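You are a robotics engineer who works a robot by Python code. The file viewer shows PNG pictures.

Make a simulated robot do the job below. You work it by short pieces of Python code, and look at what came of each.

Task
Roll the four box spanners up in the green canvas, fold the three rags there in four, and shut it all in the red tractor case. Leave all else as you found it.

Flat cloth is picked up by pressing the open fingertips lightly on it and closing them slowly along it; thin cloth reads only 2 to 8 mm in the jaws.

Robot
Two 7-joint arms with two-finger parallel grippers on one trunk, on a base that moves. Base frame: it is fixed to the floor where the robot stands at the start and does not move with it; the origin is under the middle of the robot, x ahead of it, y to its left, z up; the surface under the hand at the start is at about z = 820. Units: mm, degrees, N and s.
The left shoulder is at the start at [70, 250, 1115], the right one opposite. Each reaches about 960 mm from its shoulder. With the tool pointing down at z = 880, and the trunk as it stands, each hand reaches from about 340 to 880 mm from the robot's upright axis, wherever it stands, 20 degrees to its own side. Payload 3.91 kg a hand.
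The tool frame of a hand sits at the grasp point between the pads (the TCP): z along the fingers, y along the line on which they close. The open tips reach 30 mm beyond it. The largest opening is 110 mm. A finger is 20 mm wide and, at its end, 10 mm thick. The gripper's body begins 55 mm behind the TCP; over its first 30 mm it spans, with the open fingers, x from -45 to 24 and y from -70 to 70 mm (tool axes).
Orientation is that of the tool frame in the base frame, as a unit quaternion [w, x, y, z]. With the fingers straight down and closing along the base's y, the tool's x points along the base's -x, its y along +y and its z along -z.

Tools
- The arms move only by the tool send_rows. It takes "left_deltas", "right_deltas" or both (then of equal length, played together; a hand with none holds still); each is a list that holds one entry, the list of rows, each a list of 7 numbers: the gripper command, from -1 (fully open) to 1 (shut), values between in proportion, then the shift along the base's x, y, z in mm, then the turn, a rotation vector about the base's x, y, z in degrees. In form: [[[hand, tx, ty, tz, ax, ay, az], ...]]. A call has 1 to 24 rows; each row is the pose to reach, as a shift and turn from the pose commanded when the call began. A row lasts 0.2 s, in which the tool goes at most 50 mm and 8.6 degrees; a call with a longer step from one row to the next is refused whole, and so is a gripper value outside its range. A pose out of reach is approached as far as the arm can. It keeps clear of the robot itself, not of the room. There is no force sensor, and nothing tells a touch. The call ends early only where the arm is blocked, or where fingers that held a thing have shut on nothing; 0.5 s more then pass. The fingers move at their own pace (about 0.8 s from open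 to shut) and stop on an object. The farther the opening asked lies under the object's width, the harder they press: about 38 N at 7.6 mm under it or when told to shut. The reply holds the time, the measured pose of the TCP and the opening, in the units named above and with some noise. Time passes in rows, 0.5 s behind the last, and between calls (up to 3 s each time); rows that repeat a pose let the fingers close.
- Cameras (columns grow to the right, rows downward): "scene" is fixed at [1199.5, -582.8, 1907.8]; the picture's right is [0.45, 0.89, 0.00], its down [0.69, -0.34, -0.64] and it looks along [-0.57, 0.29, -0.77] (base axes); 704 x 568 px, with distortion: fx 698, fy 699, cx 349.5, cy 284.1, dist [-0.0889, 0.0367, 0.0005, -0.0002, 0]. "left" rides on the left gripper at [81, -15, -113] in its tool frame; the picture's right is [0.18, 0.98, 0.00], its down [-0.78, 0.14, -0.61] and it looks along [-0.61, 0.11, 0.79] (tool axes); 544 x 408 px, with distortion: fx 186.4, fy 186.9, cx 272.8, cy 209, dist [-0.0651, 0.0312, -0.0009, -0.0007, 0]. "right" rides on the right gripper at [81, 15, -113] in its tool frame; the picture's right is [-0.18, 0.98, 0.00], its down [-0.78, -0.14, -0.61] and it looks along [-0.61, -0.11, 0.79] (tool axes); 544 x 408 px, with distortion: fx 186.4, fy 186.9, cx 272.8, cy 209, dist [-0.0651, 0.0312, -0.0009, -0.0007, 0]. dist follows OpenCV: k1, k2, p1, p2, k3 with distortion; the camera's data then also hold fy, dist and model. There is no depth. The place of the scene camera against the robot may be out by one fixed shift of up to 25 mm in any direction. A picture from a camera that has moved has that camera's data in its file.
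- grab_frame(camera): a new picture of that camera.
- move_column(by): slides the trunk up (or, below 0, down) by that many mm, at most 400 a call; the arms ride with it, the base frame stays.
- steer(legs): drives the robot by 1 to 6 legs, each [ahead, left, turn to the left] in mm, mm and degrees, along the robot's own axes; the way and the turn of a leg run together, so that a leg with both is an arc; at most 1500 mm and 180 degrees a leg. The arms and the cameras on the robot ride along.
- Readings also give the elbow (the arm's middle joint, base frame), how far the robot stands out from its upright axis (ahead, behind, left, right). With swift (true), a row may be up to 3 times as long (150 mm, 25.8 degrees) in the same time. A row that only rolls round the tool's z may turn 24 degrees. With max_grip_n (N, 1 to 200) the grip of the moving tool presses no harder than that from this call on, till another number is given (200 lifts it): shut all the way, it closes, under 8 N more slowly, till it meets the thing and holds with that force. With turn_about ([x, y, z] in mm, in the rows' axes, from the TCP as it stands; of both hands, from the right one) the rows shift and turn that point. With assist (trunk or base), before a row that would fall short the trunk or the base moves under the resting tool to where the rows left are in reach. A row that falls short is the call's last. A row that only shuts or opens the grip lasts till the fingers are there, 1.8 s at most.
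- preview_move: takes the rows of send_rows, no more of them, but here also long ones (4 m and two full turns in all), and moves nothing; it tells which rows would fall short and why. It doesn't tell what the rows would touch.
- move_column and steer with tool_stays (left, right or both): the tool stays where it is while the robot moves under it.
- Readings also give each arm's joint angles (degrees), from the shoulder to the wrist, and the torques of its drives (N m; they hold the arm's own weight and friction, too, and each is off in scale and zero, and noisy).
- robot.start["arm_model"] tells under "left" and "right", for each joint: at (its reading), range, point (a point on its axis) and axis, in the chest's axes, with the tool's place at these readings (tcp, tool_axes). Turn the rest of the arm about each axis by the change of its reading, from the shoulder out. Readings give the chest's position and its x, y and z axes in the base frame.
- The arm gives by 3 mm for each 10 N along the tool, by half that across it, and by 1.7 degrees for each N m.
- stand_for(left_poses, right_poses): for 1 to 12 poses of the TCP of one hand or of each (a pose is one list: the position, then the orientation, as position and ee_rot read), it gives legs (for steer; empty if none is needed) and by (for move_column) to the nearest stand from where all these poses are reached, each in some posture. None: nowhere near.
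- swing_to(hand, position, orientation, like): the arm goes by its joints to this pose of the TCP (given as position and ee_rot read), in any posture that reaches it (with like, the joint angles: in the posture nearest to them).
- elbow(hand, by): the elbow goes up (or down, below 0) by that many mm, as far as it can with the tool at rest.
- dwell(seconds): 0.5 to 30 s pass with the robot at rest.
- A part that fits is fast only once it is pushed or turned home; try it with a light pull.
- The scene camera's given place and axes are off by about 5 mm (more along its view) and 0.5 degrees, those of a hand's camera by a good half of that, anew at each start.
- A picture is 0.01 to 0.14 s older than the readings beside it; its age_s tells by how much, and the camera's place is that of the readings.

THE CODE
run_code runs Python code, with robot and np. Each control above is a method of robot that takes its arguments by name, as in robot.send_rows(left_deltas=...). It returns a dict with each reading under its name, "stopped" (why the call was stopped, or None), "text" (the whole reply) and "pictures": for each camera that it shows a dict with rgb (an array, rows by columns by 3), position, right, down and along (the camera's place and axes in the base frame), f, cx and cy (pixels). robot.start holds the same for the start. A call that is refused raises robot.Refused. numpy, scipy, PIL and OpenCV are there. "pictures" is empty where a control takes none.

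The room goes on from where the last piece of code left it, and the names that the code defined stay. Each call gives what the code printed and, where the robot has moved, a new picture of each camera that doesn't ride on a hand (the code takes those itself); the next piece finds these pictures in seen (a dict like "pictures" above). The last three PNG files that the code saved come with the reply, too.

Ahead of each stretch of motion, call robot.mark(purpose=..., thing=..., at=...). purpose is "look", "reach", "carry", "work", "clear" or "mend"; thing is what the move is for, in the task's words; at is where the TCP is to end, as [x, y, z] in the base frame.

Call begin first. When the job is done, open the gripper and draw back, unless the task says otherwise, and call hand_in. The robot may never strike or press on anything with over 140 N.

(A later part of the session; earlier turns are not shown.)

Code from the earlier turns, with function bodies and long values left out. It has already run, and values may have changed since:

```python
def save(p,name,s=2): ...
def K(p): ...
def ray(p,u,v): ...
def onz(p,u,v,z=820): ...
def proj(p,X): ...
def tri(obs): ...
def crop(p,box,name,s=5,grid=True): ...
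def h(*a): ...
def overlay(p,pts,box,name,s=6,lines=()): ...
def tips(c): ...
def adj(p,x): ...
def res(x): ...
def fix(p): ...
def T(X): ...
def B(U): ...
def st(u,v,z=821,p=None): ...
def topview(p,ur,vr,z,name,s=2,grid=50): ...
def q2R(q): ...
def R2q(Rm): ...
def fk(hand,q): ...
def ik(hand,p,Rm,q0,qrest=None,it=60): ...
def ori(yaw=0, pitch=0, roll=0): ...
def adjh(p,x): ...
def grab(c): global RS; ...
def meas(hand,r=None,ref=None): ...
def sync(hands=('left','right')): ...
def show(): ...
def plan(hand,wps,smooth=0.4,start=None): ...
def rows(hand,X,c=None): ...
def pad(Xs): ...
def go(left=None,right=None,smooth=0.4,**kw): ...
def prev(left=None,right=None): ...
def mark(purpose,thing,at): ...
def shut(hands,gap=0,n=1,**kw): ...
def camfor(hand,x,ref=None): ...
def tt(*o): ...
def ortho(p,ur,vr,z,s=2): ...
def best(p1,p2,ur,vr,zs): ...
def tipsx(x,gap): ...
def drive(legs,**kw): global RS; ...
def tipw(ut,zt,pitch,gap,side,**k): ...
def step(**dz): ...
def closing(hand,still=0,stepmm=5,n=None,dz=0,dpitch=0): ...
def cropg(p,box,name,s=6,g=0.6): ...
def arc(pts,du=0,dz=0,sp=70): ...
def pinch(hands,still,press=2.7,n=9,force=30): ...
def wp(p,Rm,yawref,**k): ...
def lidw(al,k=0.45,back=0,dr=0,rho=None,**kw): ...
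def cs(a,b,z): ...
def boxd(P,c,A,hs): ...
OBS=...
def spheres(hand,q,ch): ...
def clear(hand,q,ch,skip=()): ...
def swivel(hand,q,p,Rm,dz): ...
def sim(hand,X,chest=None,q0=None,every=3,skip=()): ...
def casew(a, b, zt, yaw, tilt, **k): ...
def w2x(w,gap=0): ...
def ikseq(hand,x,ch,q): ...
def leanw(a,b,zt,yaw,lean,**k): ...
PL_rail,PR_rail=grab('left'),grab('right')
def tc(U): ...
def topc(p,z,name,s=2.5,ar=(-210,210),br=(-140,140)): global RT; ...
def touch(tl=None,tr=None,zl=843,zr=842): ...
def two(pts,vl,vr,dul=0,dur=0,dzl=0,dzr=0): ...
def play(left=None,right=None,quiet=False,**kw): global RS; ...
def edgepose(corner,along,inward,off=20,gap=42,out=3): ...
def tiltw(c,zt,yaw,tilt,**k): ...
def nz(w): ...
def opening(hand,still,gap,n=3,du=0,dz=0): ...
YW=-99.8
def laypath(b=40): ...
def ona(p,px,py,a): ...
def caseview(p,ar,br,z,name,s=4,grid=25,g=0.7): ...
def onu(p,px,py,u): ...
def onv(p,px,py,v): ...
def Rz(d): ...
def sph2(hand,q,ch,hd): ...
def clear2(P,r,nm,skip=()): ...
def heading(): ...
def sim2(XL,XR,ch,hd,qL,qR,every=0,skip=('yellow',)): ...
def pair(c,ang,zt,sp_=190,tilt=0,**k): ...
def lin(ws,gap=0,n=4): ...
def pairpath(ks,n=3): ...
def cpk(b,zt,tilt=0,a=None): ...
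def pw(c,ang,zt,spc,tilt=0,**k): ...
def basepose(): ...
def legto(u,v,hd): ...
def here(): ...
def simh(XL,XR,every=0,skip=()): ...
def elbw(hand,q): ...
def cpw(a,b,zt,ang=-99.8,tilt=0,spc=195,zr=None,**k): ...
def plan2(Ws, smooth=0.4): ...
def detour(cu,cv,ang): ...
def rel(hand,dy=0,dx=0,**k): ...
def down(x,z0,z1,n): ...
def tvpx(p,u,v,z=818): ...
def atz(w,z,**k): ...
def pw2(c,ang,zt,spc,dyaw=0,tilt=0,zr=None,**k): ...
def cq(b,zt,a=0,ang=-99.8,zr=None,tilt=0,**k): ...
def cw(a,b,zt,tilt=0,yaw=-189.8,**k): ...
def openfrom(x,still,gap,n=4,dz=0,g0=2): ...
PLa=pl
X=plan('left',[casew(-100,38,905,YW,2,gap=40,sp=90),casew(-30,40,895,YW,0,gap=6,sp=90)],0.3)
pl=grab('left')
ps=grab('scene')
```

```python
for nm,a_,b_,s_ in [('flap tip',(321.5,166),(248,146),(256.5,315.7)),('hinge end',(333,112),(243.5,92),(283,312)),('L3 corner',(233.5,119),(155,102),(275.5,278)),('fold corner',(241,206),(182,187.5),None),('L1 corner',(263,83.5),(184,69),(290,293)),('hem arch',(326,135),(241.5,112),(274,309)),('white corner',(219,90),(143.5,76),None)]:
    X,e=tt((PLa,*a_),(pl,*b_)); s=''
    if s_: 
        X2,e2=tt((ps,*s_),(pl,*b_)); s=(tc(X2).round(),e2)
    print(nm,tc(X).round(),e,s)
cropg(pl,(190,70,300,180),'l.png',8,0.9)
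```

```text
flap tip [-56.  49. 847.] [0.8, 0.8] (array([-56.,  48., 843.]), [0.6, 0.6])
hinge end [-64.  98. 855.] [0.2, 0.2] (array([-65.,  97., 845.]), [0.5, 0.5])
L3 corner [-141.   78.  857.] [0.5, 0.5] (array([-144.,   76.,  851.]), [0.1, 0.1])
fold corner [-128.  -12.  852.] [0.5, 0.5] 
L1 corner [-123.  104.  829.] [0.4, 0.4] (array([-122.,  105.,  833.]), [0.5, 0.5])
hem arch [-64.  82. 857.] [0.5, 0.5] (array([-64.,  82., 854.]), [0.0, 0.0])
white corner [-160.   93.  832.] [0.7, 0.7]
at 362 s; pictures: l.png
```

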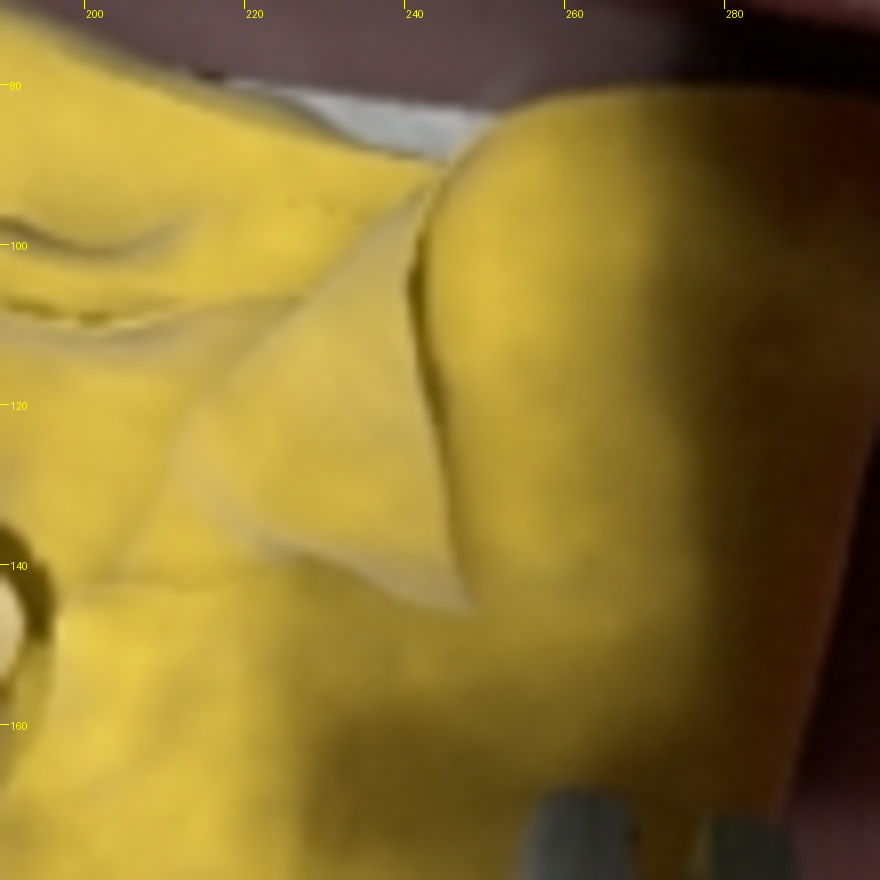

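```python
mark('mend','yellow rag',cs(-105,96,890))
X=plan('left',[casew(-40,54,862,YW,0,gap=4,sp=70),casew(-41,56,847,YW,0,sp=40),casew(-72,77,847,YW,0,sp=45),casew(-103,96,857,YW,0,sp=50),casew(-108,92,895,YW,0,sp=80)],0.2)
simh(X,None)
play(X,None)
pl=grab('left'); ps=grab('scene'); cropg(pl,(190,90,400,230),'l.png',5,0.6); cropg(ps,(170,230,330,380),'c.png',6,0.7); a=caseview(pl,(-170,60),(-60,140),850,'a.png')
```

```text
{'left': [(3, 'wallL', 'body', 11), 0, 41], 'right': [(195, 'lid', 'fore', 0), 0, 14], 'self': (137, 'wrist', 'body', 15)}
16 rows
left meas [ 451.  -190.3  925.4 -100.     0.2    0.3    4.1] cmd [ 451.2 -190.   925.   -99.8    0.     0.     4. ] 
   q [69.1, 28.2, -103.8, 103.6, 65.5, -72.5, 25.6] elbow [ 636.   107.5 1237. ] tq [19.52, 1.96, 9.14, 2.55, 0.06, -0.23, 0.08]
right meas [ 289.7 -179.6 1200.4 -169.9    0.3    0.1   35.4] cmd [ 288.7 -179.1 1200.  -170.     0.     0.    36. ] 
   q [87.9, 22.0, -84.3, 130.4, -88.3, 95.2, 54.4] elbow [ 109.1 -500.4 1359. ] tq [20.63, 0.73, 8.63, -0.45, -0.09, -0.18, 0.03]
t 365.1 chest [  55.3   81.9 1370.4] base [74.3, 63.5, -62.7]
at 365 s; pictures: scene, l.png, c.png, a.png
```

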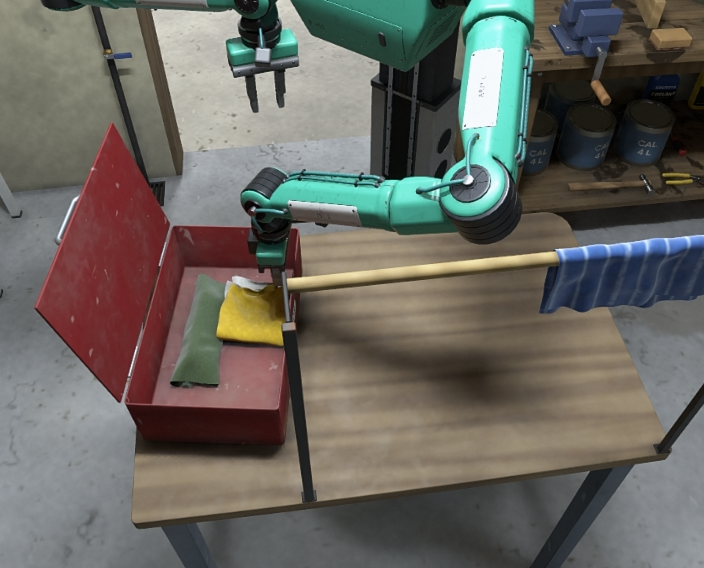

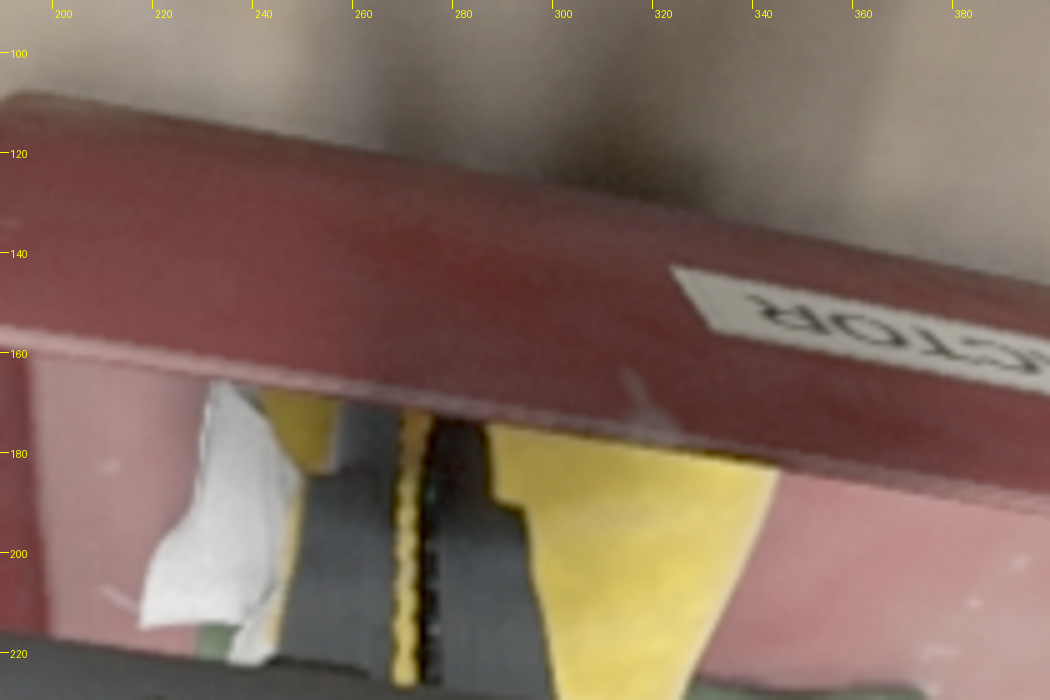

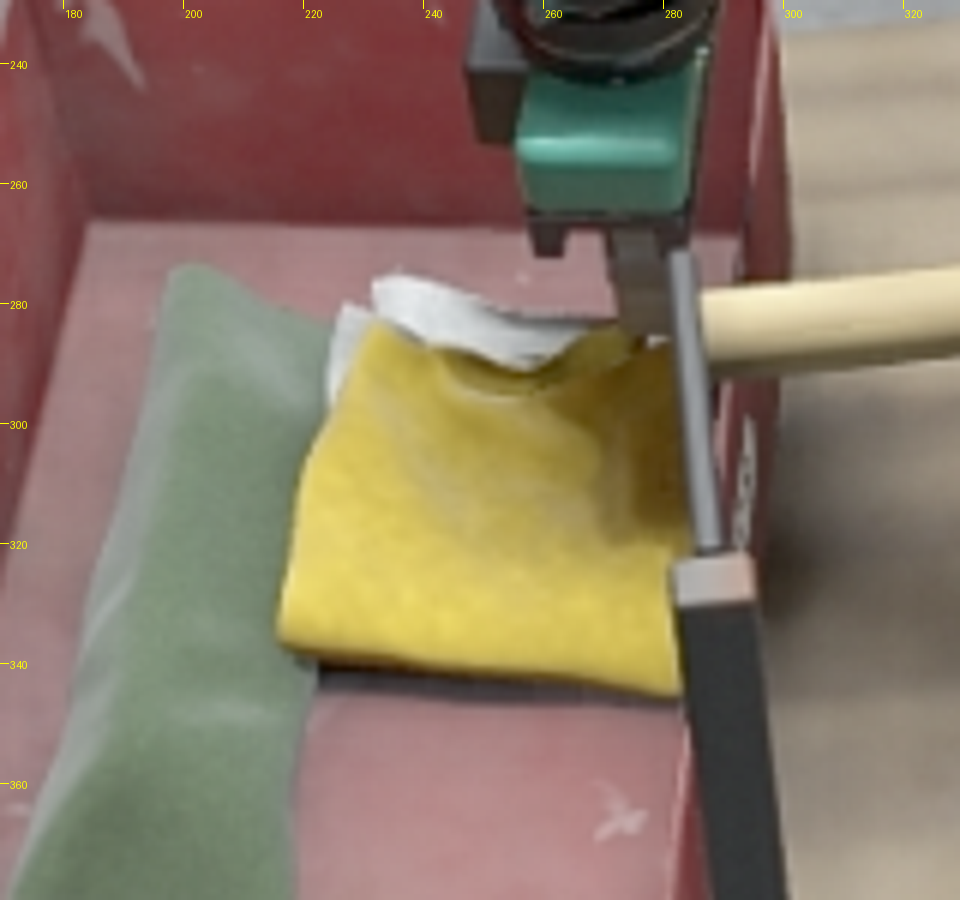

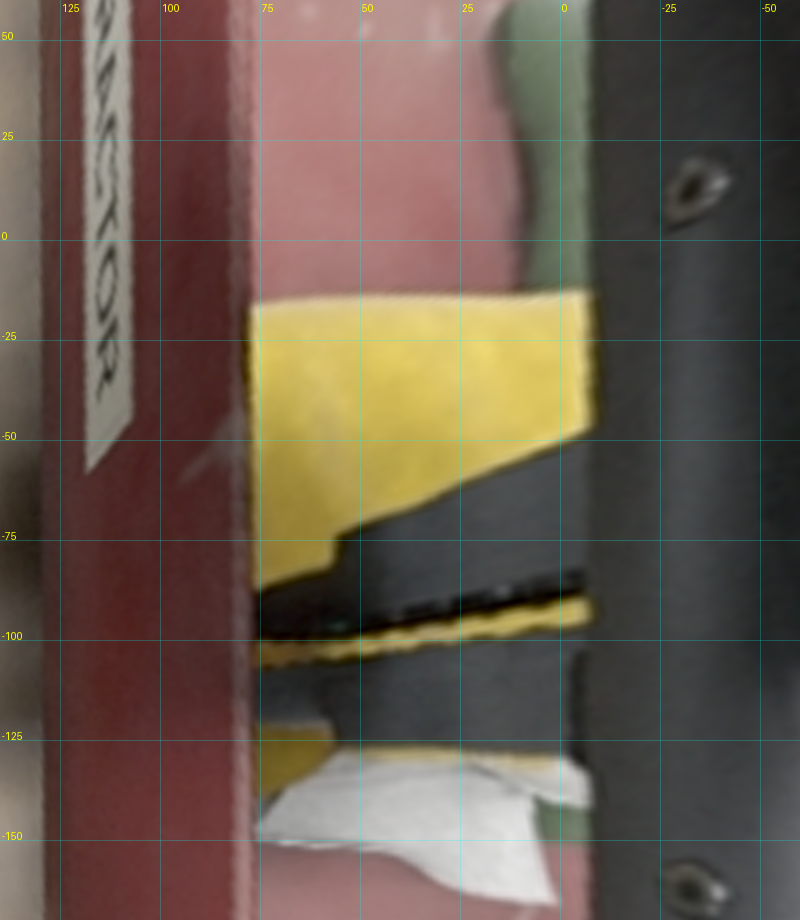

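```python
X=plan('left',[casew(-85,45,985,YW,0,gap=30,sp=150)],0.3)
mark('clear','yellow rag',cs(-85,45,1015))
play(X,None,quiet=True)
pl=grab('left'); a=caseview(pl,(-190,30),(-60,140),848,'a.png'); cropg(pl,(190,70,380,220),'l.png',5,0.7)
ch,hd,_,_=here()
def robw(x,y,z,yaw,**k):
    ch,hd,_,_=here(); p=ch+Rz(hd)@np.array([x,y,0]); return dict(u=p[0],v=p[1],z=z,yaw=yaw+hd,pitch=0,roll=0,**k)
XL=plan('left',[dict(u=480,v=-200,z=1200,yaw=-112,gap=45,sp=230),robw(540,150,1375,-90,gap=56,sp=230)],0.5)
XR=plan('right',[dict(z=1260,t=0.6),robw(520,-50,1375,-90,gap=56,sp=200)],0.5)
simh(XL,XR,every=4); prev(XL,XR)
```

```text
0  l [ 78.  26. -98. 102.  76. -79.  22.] e0 (61, 'blue', 'elbow') r [ 88.  22. -84. 130. -88.  95.  54.] e0 (195, 'lid', 'fore') 70
4  l [ 90.  33. -90. 111.  91. -90.  12.] e0 (58, 'blue', 'elbow') r [ 94.  23. -77. 125. -79. 100.  44.] e0 (232, 'lid', 'elbow') 9
8  l [ 103.   36.  -81.  103.  104. -104.  -17.] e0 (113, 'blue', 'elbow') r [ 98.  23. -72. 103. -78. 109.  -3.] e0 (255, 'lid', 'elbow') 35
10  l [ 104.   36.  -80.  101.  106. -106.  -22.] e0 (122, 'blue', 'elbow') r [ 98.  23. -71.  99. -78. 110. -11.] e0 (256, 'lid', 'elbow') 48
{'left': [(49, 'blue', 'elbow', 2), 0, 9], 'right': [(195, 'lid', 'fore', 0), 0, 5], 'self': (-2, 'wrist', 'cam', 5)}
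every row is in reach
at 367 s; pictures: scene, a.png, l.png
```

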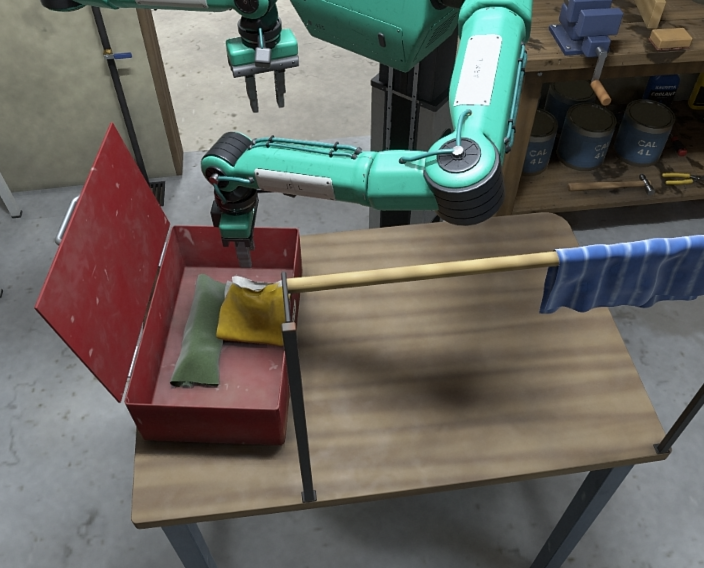

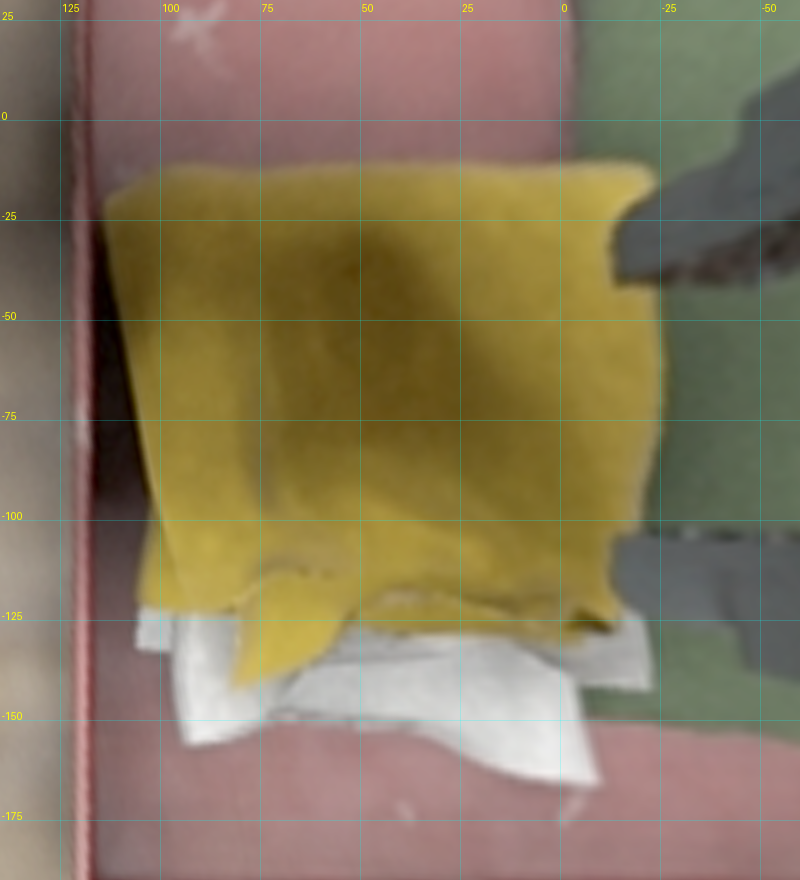

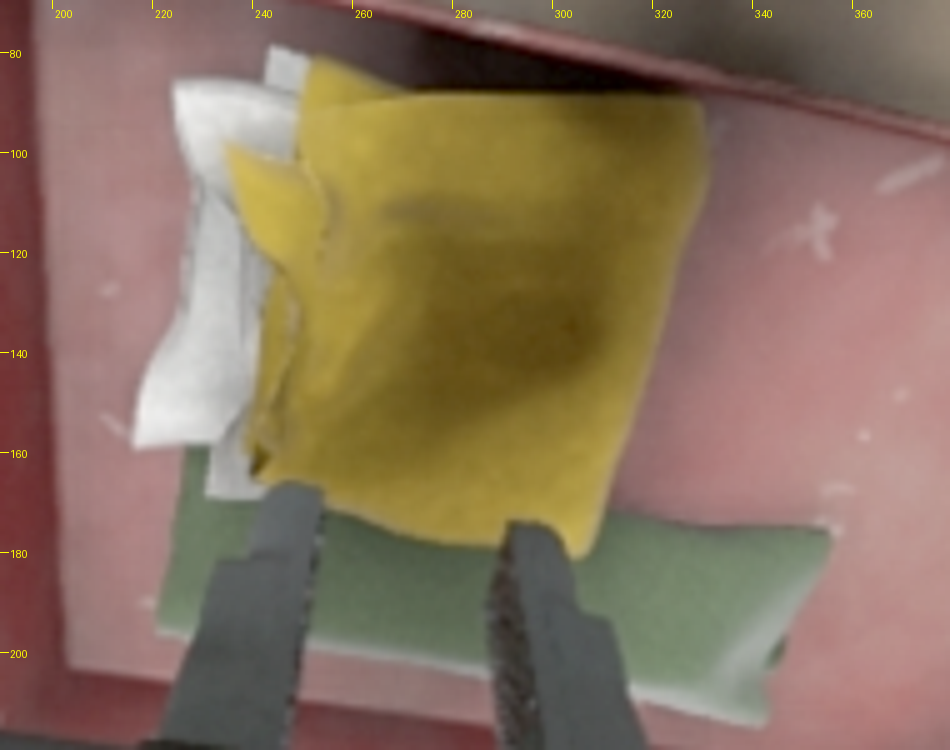

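```python
XL=plan('left',[dict(u=510,v=-185,z=1170,yaw=-110,gap=45,sp=230),robw(540,175,1375,-90,gap=56,sp=230)],0.5)
XR=plan('right',[dict(u=270,v=-240,z=1280,yaw=-160,t=0.8),robw(520,-60,1375,-90,gap=56,sp=150)],0.5)
ch,hd,qa,qb=here(); r,_,_=sim2(XL,XR,ch,hd,qa,qb); print(r)
if r['self'][0]>30 and r['left'][0][0]>25 and r['right'][0][0]>25:
    mark('reach','blue rag',XL[-1,:3])
    if play(XL,XR,quiet=True):
        mark('reach','blue rag',np.array([585,390,1375]))
        drive([legto(40,218,0)]); show(); print(basepose())
        pl=grab('left'); pr=grab('right'); ps=grab('scene'); save(pl,'l.png'); save(pr,'r.png'); PLb,PRb=pl,pr
```

```text
{'left': [(40, 'blue', 'elbow', 2), 0, 9], 'right': [(195, 'lid', 'fore', 0), 0, 5], 'self': (59, 'wrist', 'cam', 2)}
left meas [ 592.5  390.5 1375.1  -90.6   -0.     0.3   54.1] cmd [ 592.5  390.5 1375.1  -90.6   -0.     0.3   56. ] 
   q [108.6, 39.7, -84.4, 102.0, 107.8, -103.7, -24.9] elbow [ 421.7  709.6 1474.1] tq [19.58, 0.23, 9.85, -2.93, 0.0, -0.21, 0.1]
right meas [ 570.8  155.6 1374.3  -90.5    0.     0.2   55.8] cmd [ 570.8  155.6 1374.3  -90.5    0.     0.2   56. ] 
   q [108.1, 26.2, -82.9, 99.9, -71.3, 101.5, -13.4] elbow [ 459.4 -189.3 1486. ] tq [24.06, -0.06, 9.75, -2.42, -0.02, -0.31, 0.07]
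t 372.4 chest [  50.1  221.9 1369.4] base [112.1, 195.9, -19.3]
(np.float64(43.76071007058265), np.float64(221.4231700931915), -0.6999999999999993)
at 372 s; pictures: scene, l.png, r.png
```

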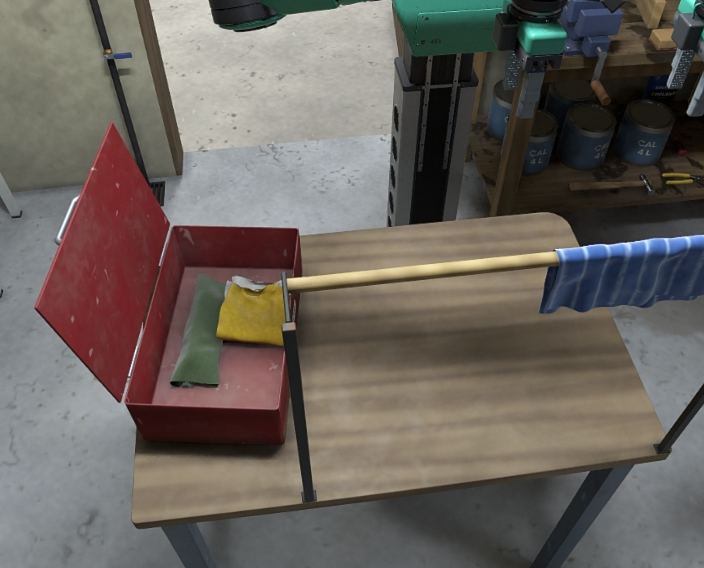

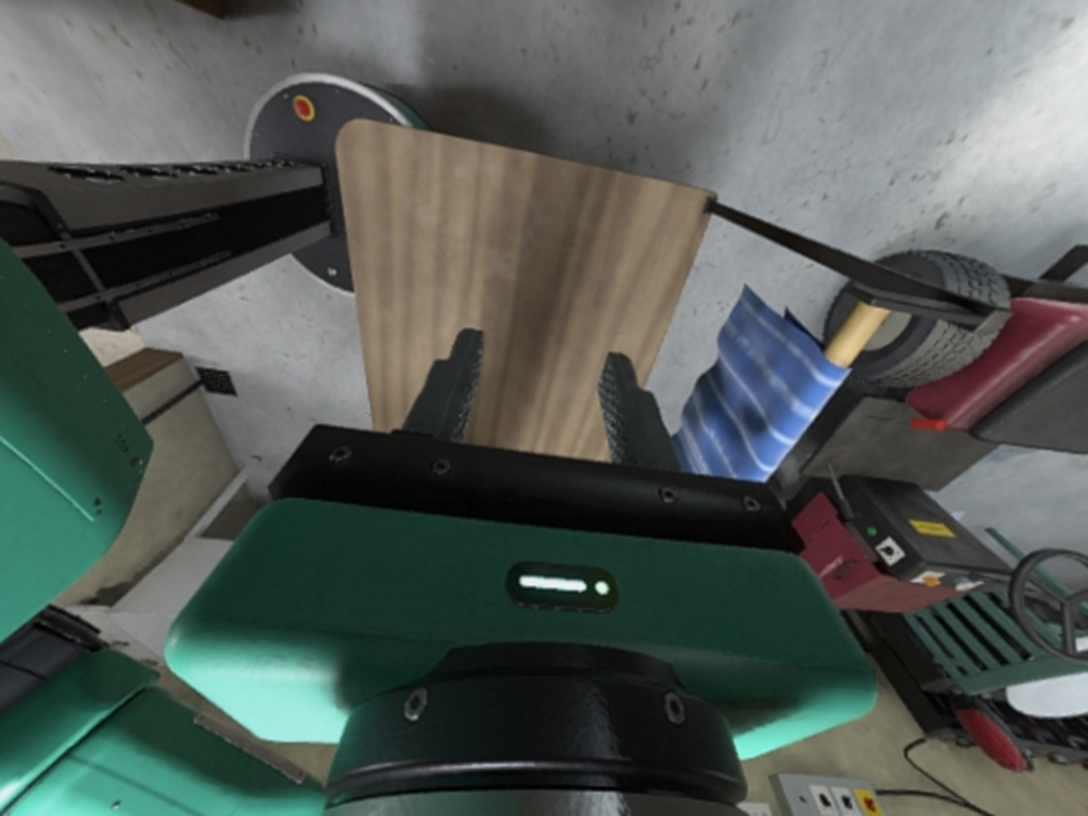

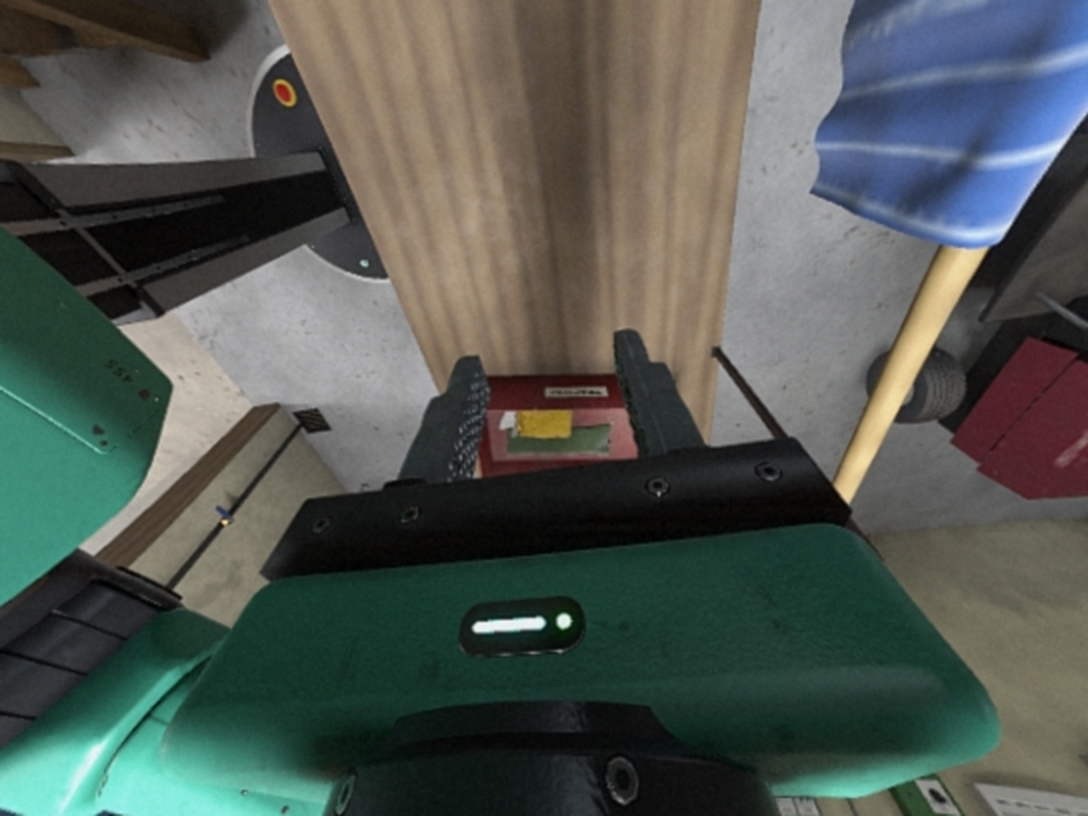

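```python
print('near-left',tt((pl,*h(746,285)),(PL_rail,*h(750,415))))
print('far-left',tt((pl,*h(786,308)),(PL_rail,*h(817,474))))
print('top-left',tt((pl,*h(848,369)),(PL_rail,*h(965,712))))
print('near-right',tt((pr,*h(811,191)),(ps,538.8,312)), tt((pr,*h(811,191)),(PR_rail,332.5,112)))
print('far-right',tt((PR_rail,337.5,118),(ps,543.5,311)))
print('top-right',tt((pr,*h(985,247)),(ps,556.5,250.5)))
for q in [(543.5,311),(562,305),(581,311),(610,305),(635,305),(655,294),(700,294)]: print(q,onu(ps,*q,805).round())
cropg(pl,(330,120,470,250),'l.png',7,0.7); cropg(ps,(520,210,704,340),'c.png',6,0.6); cropg(PL_rail,(340,190,500,400),'r.png',4,0.6)
```

```text
near-left (array([ 785.6,  389.8, 1142.2]), [1.1, 1.1])
far-left (array([ 804.5,  388.1, 1186. ]), [0.6, 0.6])
top-left (array([ 796.1,  383.1, 1283.7]), [1.8, 1.8])
near-right (array([ 781.7,  157.7, 1149. ]), [3.1, 3.1]) (array([ 783.4,  161. , 1154.6]), [3.1, 3.1])
far-right (array([ 802.4,  147.6, 1181.4]), [0.7, 0.7])
top-right (array([ 793.1,  145.3, 1285.4]), [1.7, 1.7])
(543.5, 311) [ 805.  146. 1184.]
(562, 305) [ 805.  169. 1192.]
(581, 311) [ 805.  199. 1174.]
(610, 305) [ 805.  238. 1180.]
(635, 305) [ 805.  276. 1174.]
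(655, 294) [ 805.  298. 1193.]
(700, 294) [ 805.  367. 1182.]
at 372 s; pictures: l.png, c.png, r.png
```

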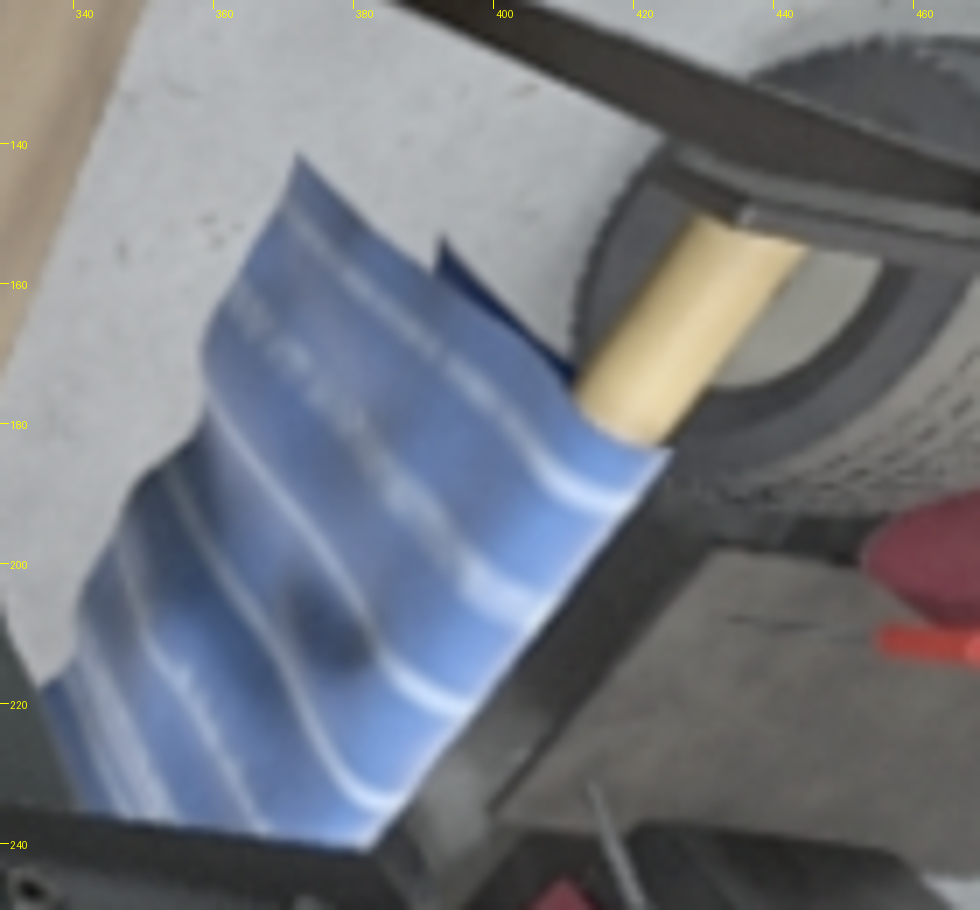

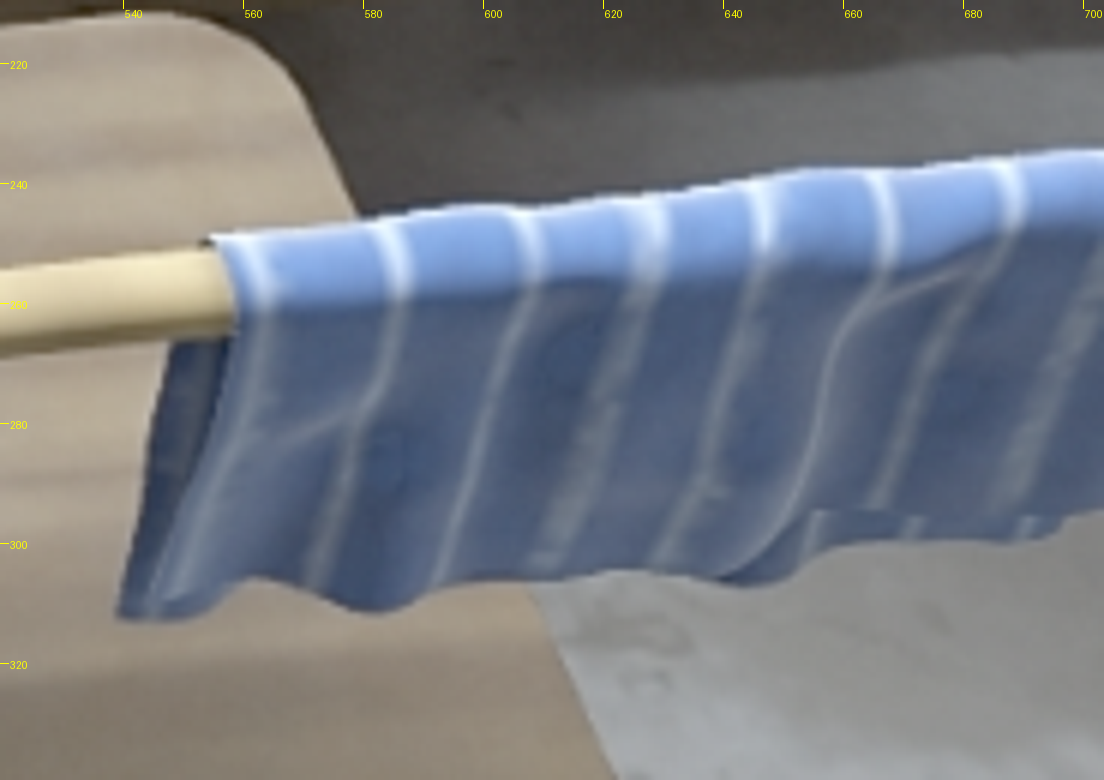

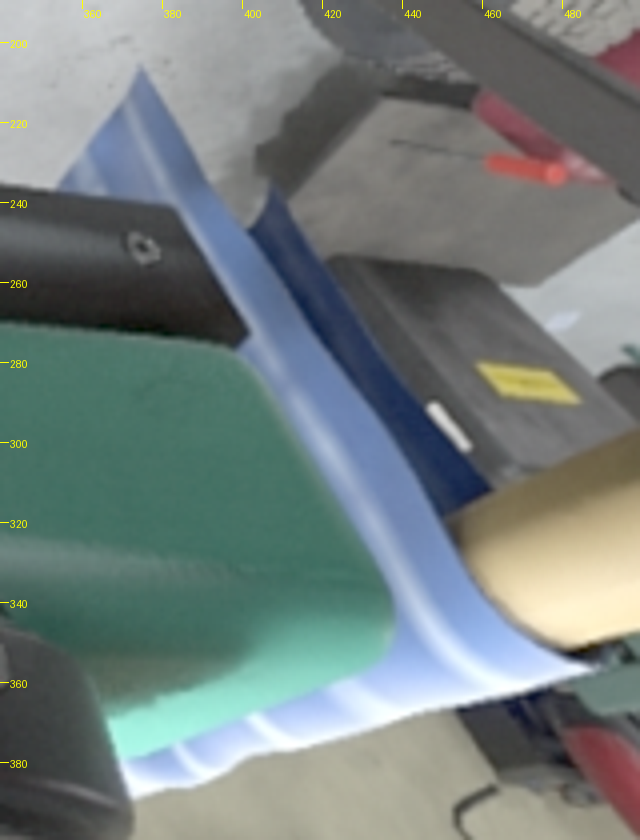

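```python
OBS_b=OBS.pop('blue')
XL,XR=plan2([[dict(u=740,v=363,z=1378,yaw=-90,pitch=0,roll=0,gap=50,sp=200),dict(u=735,v=170,z=1378,yaw=-90,pitch=0,roll=0,gap=50,sp=200)],[dict(u=793,v=360,z=1350,gap=46,sp=120),dict(u=793,v=172,z=1350,gap=46,sp=120)]],0.5)
simh(XL,XR); prev(XL,XR)
mark('reach','blue rag',np.array([793,266,1350]))
play(XL,XR)
pl=grab('left'); pr=grab('right'); PLb2,PRb2=pl,pr
cropg(pl,(235,75,335,235),'l.png',6,0.8); cropg(pr,(235,95,345,235),'r.png',6,0.8)
```

```text
{'left': [(121, 'rod', 'body', 8), 0, 11], 'right': [(121, 'rod', 'body', 8), 0, 12], 'self': (37, 'flange', 'cam', 8)}
every row is in reach
10 rows
left meas [ 791.9  362.  1349.2  -90.2    0.1   -0.1   45.1] cmd [ 793.  360. 1350.  -90.    0.    0.   46.] 
   q [104.0, 18.2, -88.6, 55.8, 97.8, -102.0, -51.1] elbow [ 491.7  573.7 1462.9] tq [26.14, 1.19, 8.6, -2.64, 0.03, -0.07, 0.08]
right meas [ 791.7  174.  1349.5  -90.    -0.2    0.1   45.7] cmd [ 793.  172. 1350.  -90.    0.    0.   46.] 
   q [103.8, 5.9, -88.1, 47.0, -82.3, 101.3, -48.6] elbow [ 499.9  -52.2 1466. ] tq [29.57, 2.02, 7.38, -1.11, -0.08, -0.23, 0.03]
t 376.1 chest [  50.9  223.3 1368.9] base [112.1, 195.9, -19.3]
at 376 s; pictures: scene, l.png, r.png
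```

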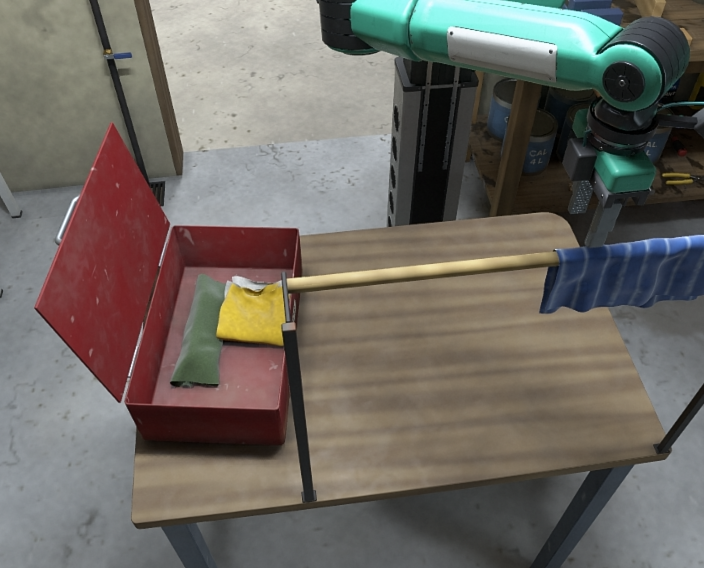

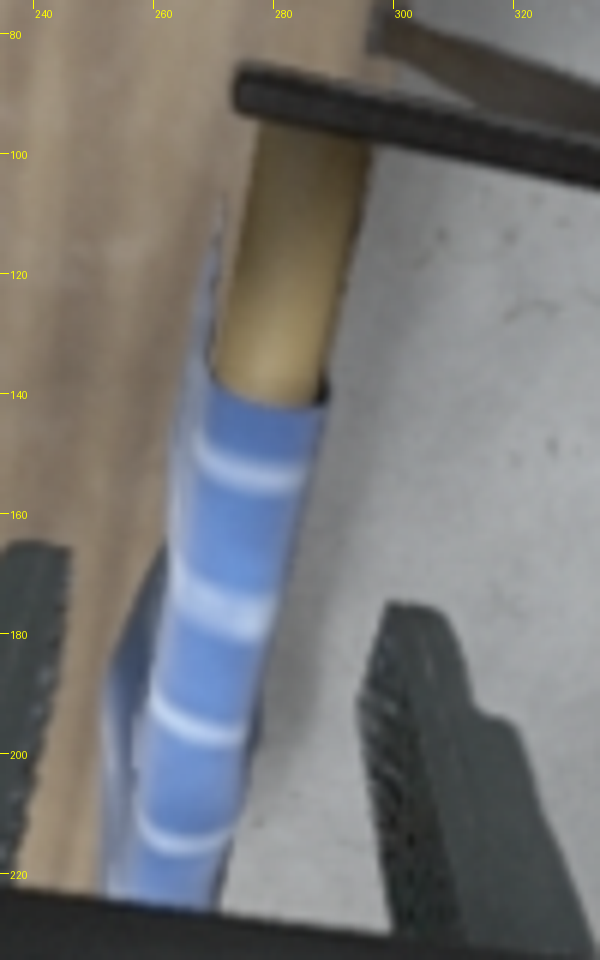

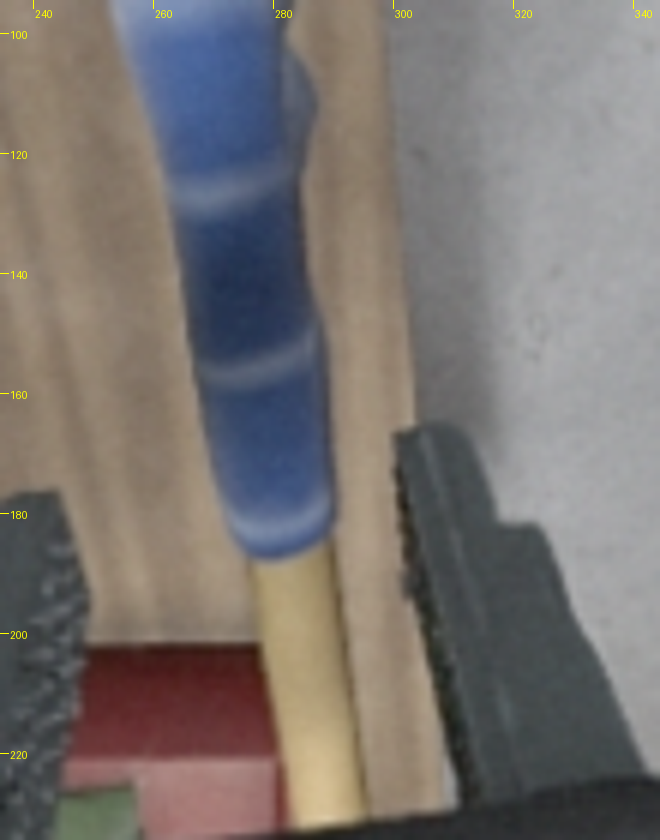

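```python
def edges(p,rows_,x0,x1):
    out=[]
    g=p['rgb'].astype(float)
    return out
print('L',[T(onz(pl,*q,1275)).round(1) for q in [(277.3,100),(295.3,101),(271,130),(289,131)]], T(onz(pl,280,142.3,1285)).round(1))
print('R',[T(onz(pr,*q,1275)).round(1) for q in [(276.6,192),(290.8,191),(281.7,225),(294.8,224)]], T(onz(pr,280.5,187.5,1285)).round(1))
```

```text
L [array([ 787.5,  418.3, 1275. ]), array([ 803.7,  420.5, 1275. ]), array([ 786.3,  391.5, 1275. ]), array([ 803.9,  393.7, 1275. ])] [ 796.5  384.4 1285. ]
R [array([ 786.9,  134. , 1275. ]), array([ 803.5,  132.4, 1275. ]), array([ 784.9,   80.7, 1275. ]), array([ 802.5,   79.3, 1275. ])] [ 792.9  145.4 1285. ]
at 376 s; pictures: none, as the robot has not moved
```

```python
mark('reach','blue rag',np.array([809,266,1274]))
XL,XR=plan2([[dict(u=794.7,v=359,z=1325,sp=80),dict(u=797,v=170,z=1325,sp=80)],[dict(z=1272,sp=80),dict(z=1278,sp=80)],[dict(u=804,z=1271,sp=30),dict(u=806.5,z=1277,sp=30)],[dict(u=808.4,sp=12),dict(u=811,sp=12)]],0.2)
simh(XL,XR); prev(XL,XR)
play(XL,XR)
pl=grab('left'); pr=grab('right'); ps=grab('scene')
cropg(pl,(215,95,345,235),'l.png',6,0.7); cropg(pr,(215,95,345,235),'r.png',6,0.7); cropg(ps,(520,200,704,340),'c.png',5,0.6)
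```

```text
{'left': [(42, 'rod', 'box', 6), 0, 14], 'right': [(48, 'rod', 'box', 6), 0, 14], 'self': (38, 'box', 'cam', 0)}
every row is in reach
10 rows
left meas [ 807.3  360.7 1270.2  -90.2    0.2   -0.1   45.2] cmd [ 808.4  359.  1271.   -90.     0.     0.    46. ] 
   q [98.1, 18.0, -90.4, 55.6, 95.2, -95.9, -51.8] elbow [ 500.2  573.3 1424. ] tq [26.81, 1.52, 8.13, -1.92, -0.14, 0.05, -0.01]
right meas [ 809.1  171.6 1276.9  -90.    -0.2    0.    45.7] cmd [ 811.  170. 1277.  -90.    0.    0.   46.] 
   q [98.4, 5.6, -90.0, 45.9, -84.8, 96.0, -50.1] elbow [ 506.7  -51.  1428. ] tq [30.1, 1.22, 7.27, -1.08, -0.17, -0.33, -0.03]
t 378.3 chest [  50.7  223.4 1369.7] base [112.1, 195.9, -19.3]
at 379 s; pictures: scene, l.png, r.png, c.png
```

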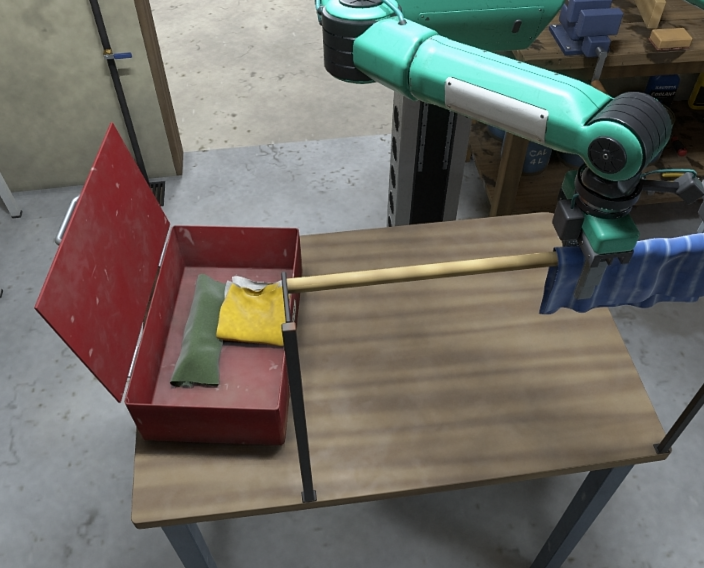

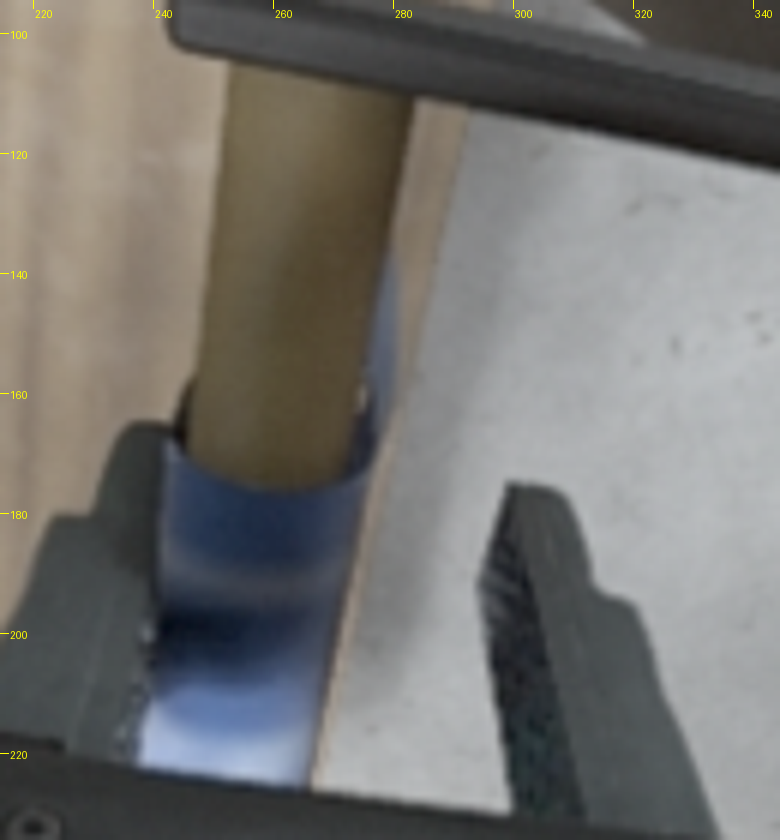

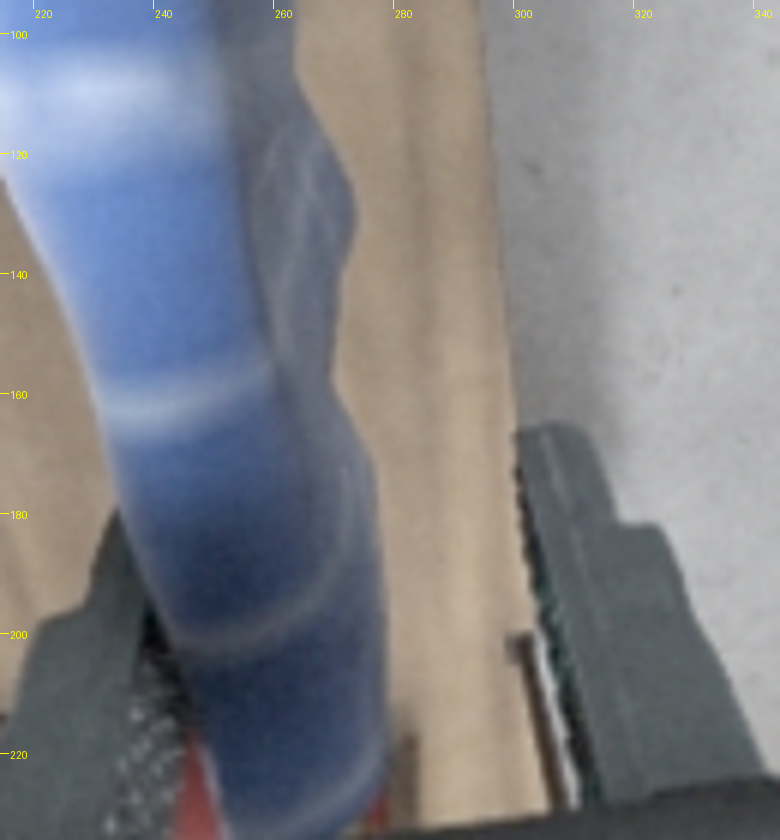

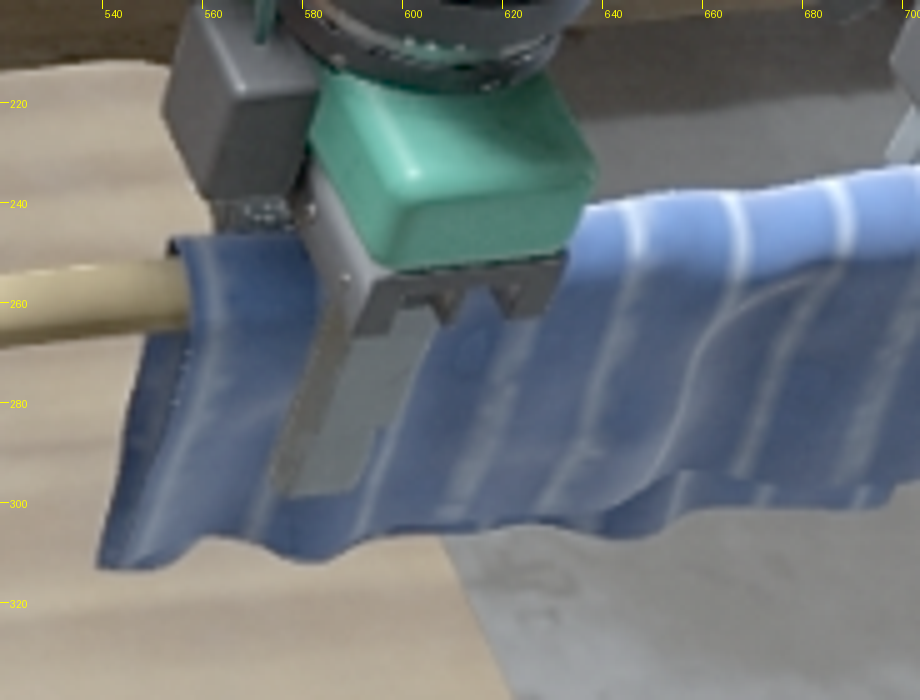

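```python
XL,XR=plan2([[dict(u=810.9,t=0.4),dict(u=813.3,t=0.4)]],0.1)
play(XL,XR)
```

```text
3 rows
left meas [ 807.8  360.5 1270.6  -90.2    0.2   -0.1   46.1] cmd [ 810.9  359.  1271.   -90.     0.     0.    46. ] 
   q [98.0, 17.6, -90.4, 54.8, 95.1, -95.9, -52.3] elbow [ 500.1  570.2 1423.1] tq [28.1, 1.68, 9.28, -3.13, -0.7, 0.97, 0.05]
right meas [ 809.5  171.5 1277.4  -90.    -0.2    0.    46.1] cmd [ 813.3  170.  1277.   -90.     0.     0.    46. ] 
   q [98.3, 5.2, -90.1, 45.0, -84.8, 96.0, -50.5] elbow [ 506.8  -47.8 1428. ] tq [30.61, 1.56, 7.21, -1.65, -0.49, -0.64, -0.05]
t 379.9 chest [  48.9  223.5 1369.7] base [112.0, 195.9, -19.3]
at 380 s; pictures: scene
```

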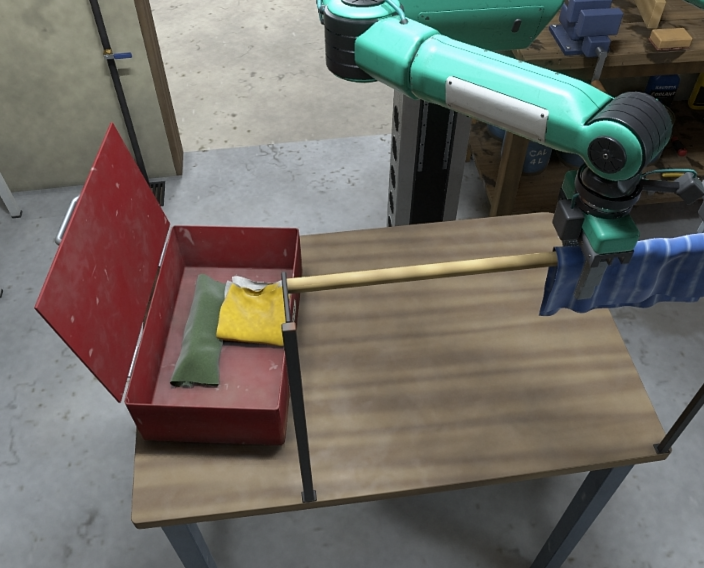

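```python
mark('work','blue rag',np.array([810,266,1296]))
XL,XR=plan2([[dict(u=810.6,z=1296,t=1.2),dict(u=813.6,z=1296,t=1.2)]],0.2)
play(XL,XR)
pl=grab('left'); pr=grab('right'); ps=grab('scene')
cropg(pl,(215,95,345,235),'l.png',6,0.7); cropg(pr,(215,95,345,235),'r.png',6,0.7); cropg(ps,(520,200,704,350),'c.png',5,0.6)
```

```text
7 rows
left meas [ 807.8  360.4 1295.8  -90.2    0.2   -0.1   45.6] cmd [ 810.6  359.  1296.   -90.     0.     0.    46. ] 
   q [99.5, 16.9, -89.4, 53.3, 95.4, -98.2, -52.9] elbow [ 500.5  566.4 1434.9] tq [28.63, 1.43, 8.54, -2.58, -0.39, 0.45, -0.01]
right meas [ 809.8  172.3 1295.1  -90.     0.1    0.1   46.8] cmd [ 813.6  170.  1296.   -90.     0.     0.    46. ] 
   q [99.6, 4.3, -89.6, 43.0, -84.3, 97.6, -51.5] elbow [ 505.7  -41.9 1437.1] tq [32.5, 2.37, 7.18, -2.46, -0.88, -1.27, -0.07]
t 382.2 chest [  48.7  223.4 1369.7] base [112.1, 195.9, -19.3]
at 383 s; pictures: scene, l.png, r.png, c.png
```

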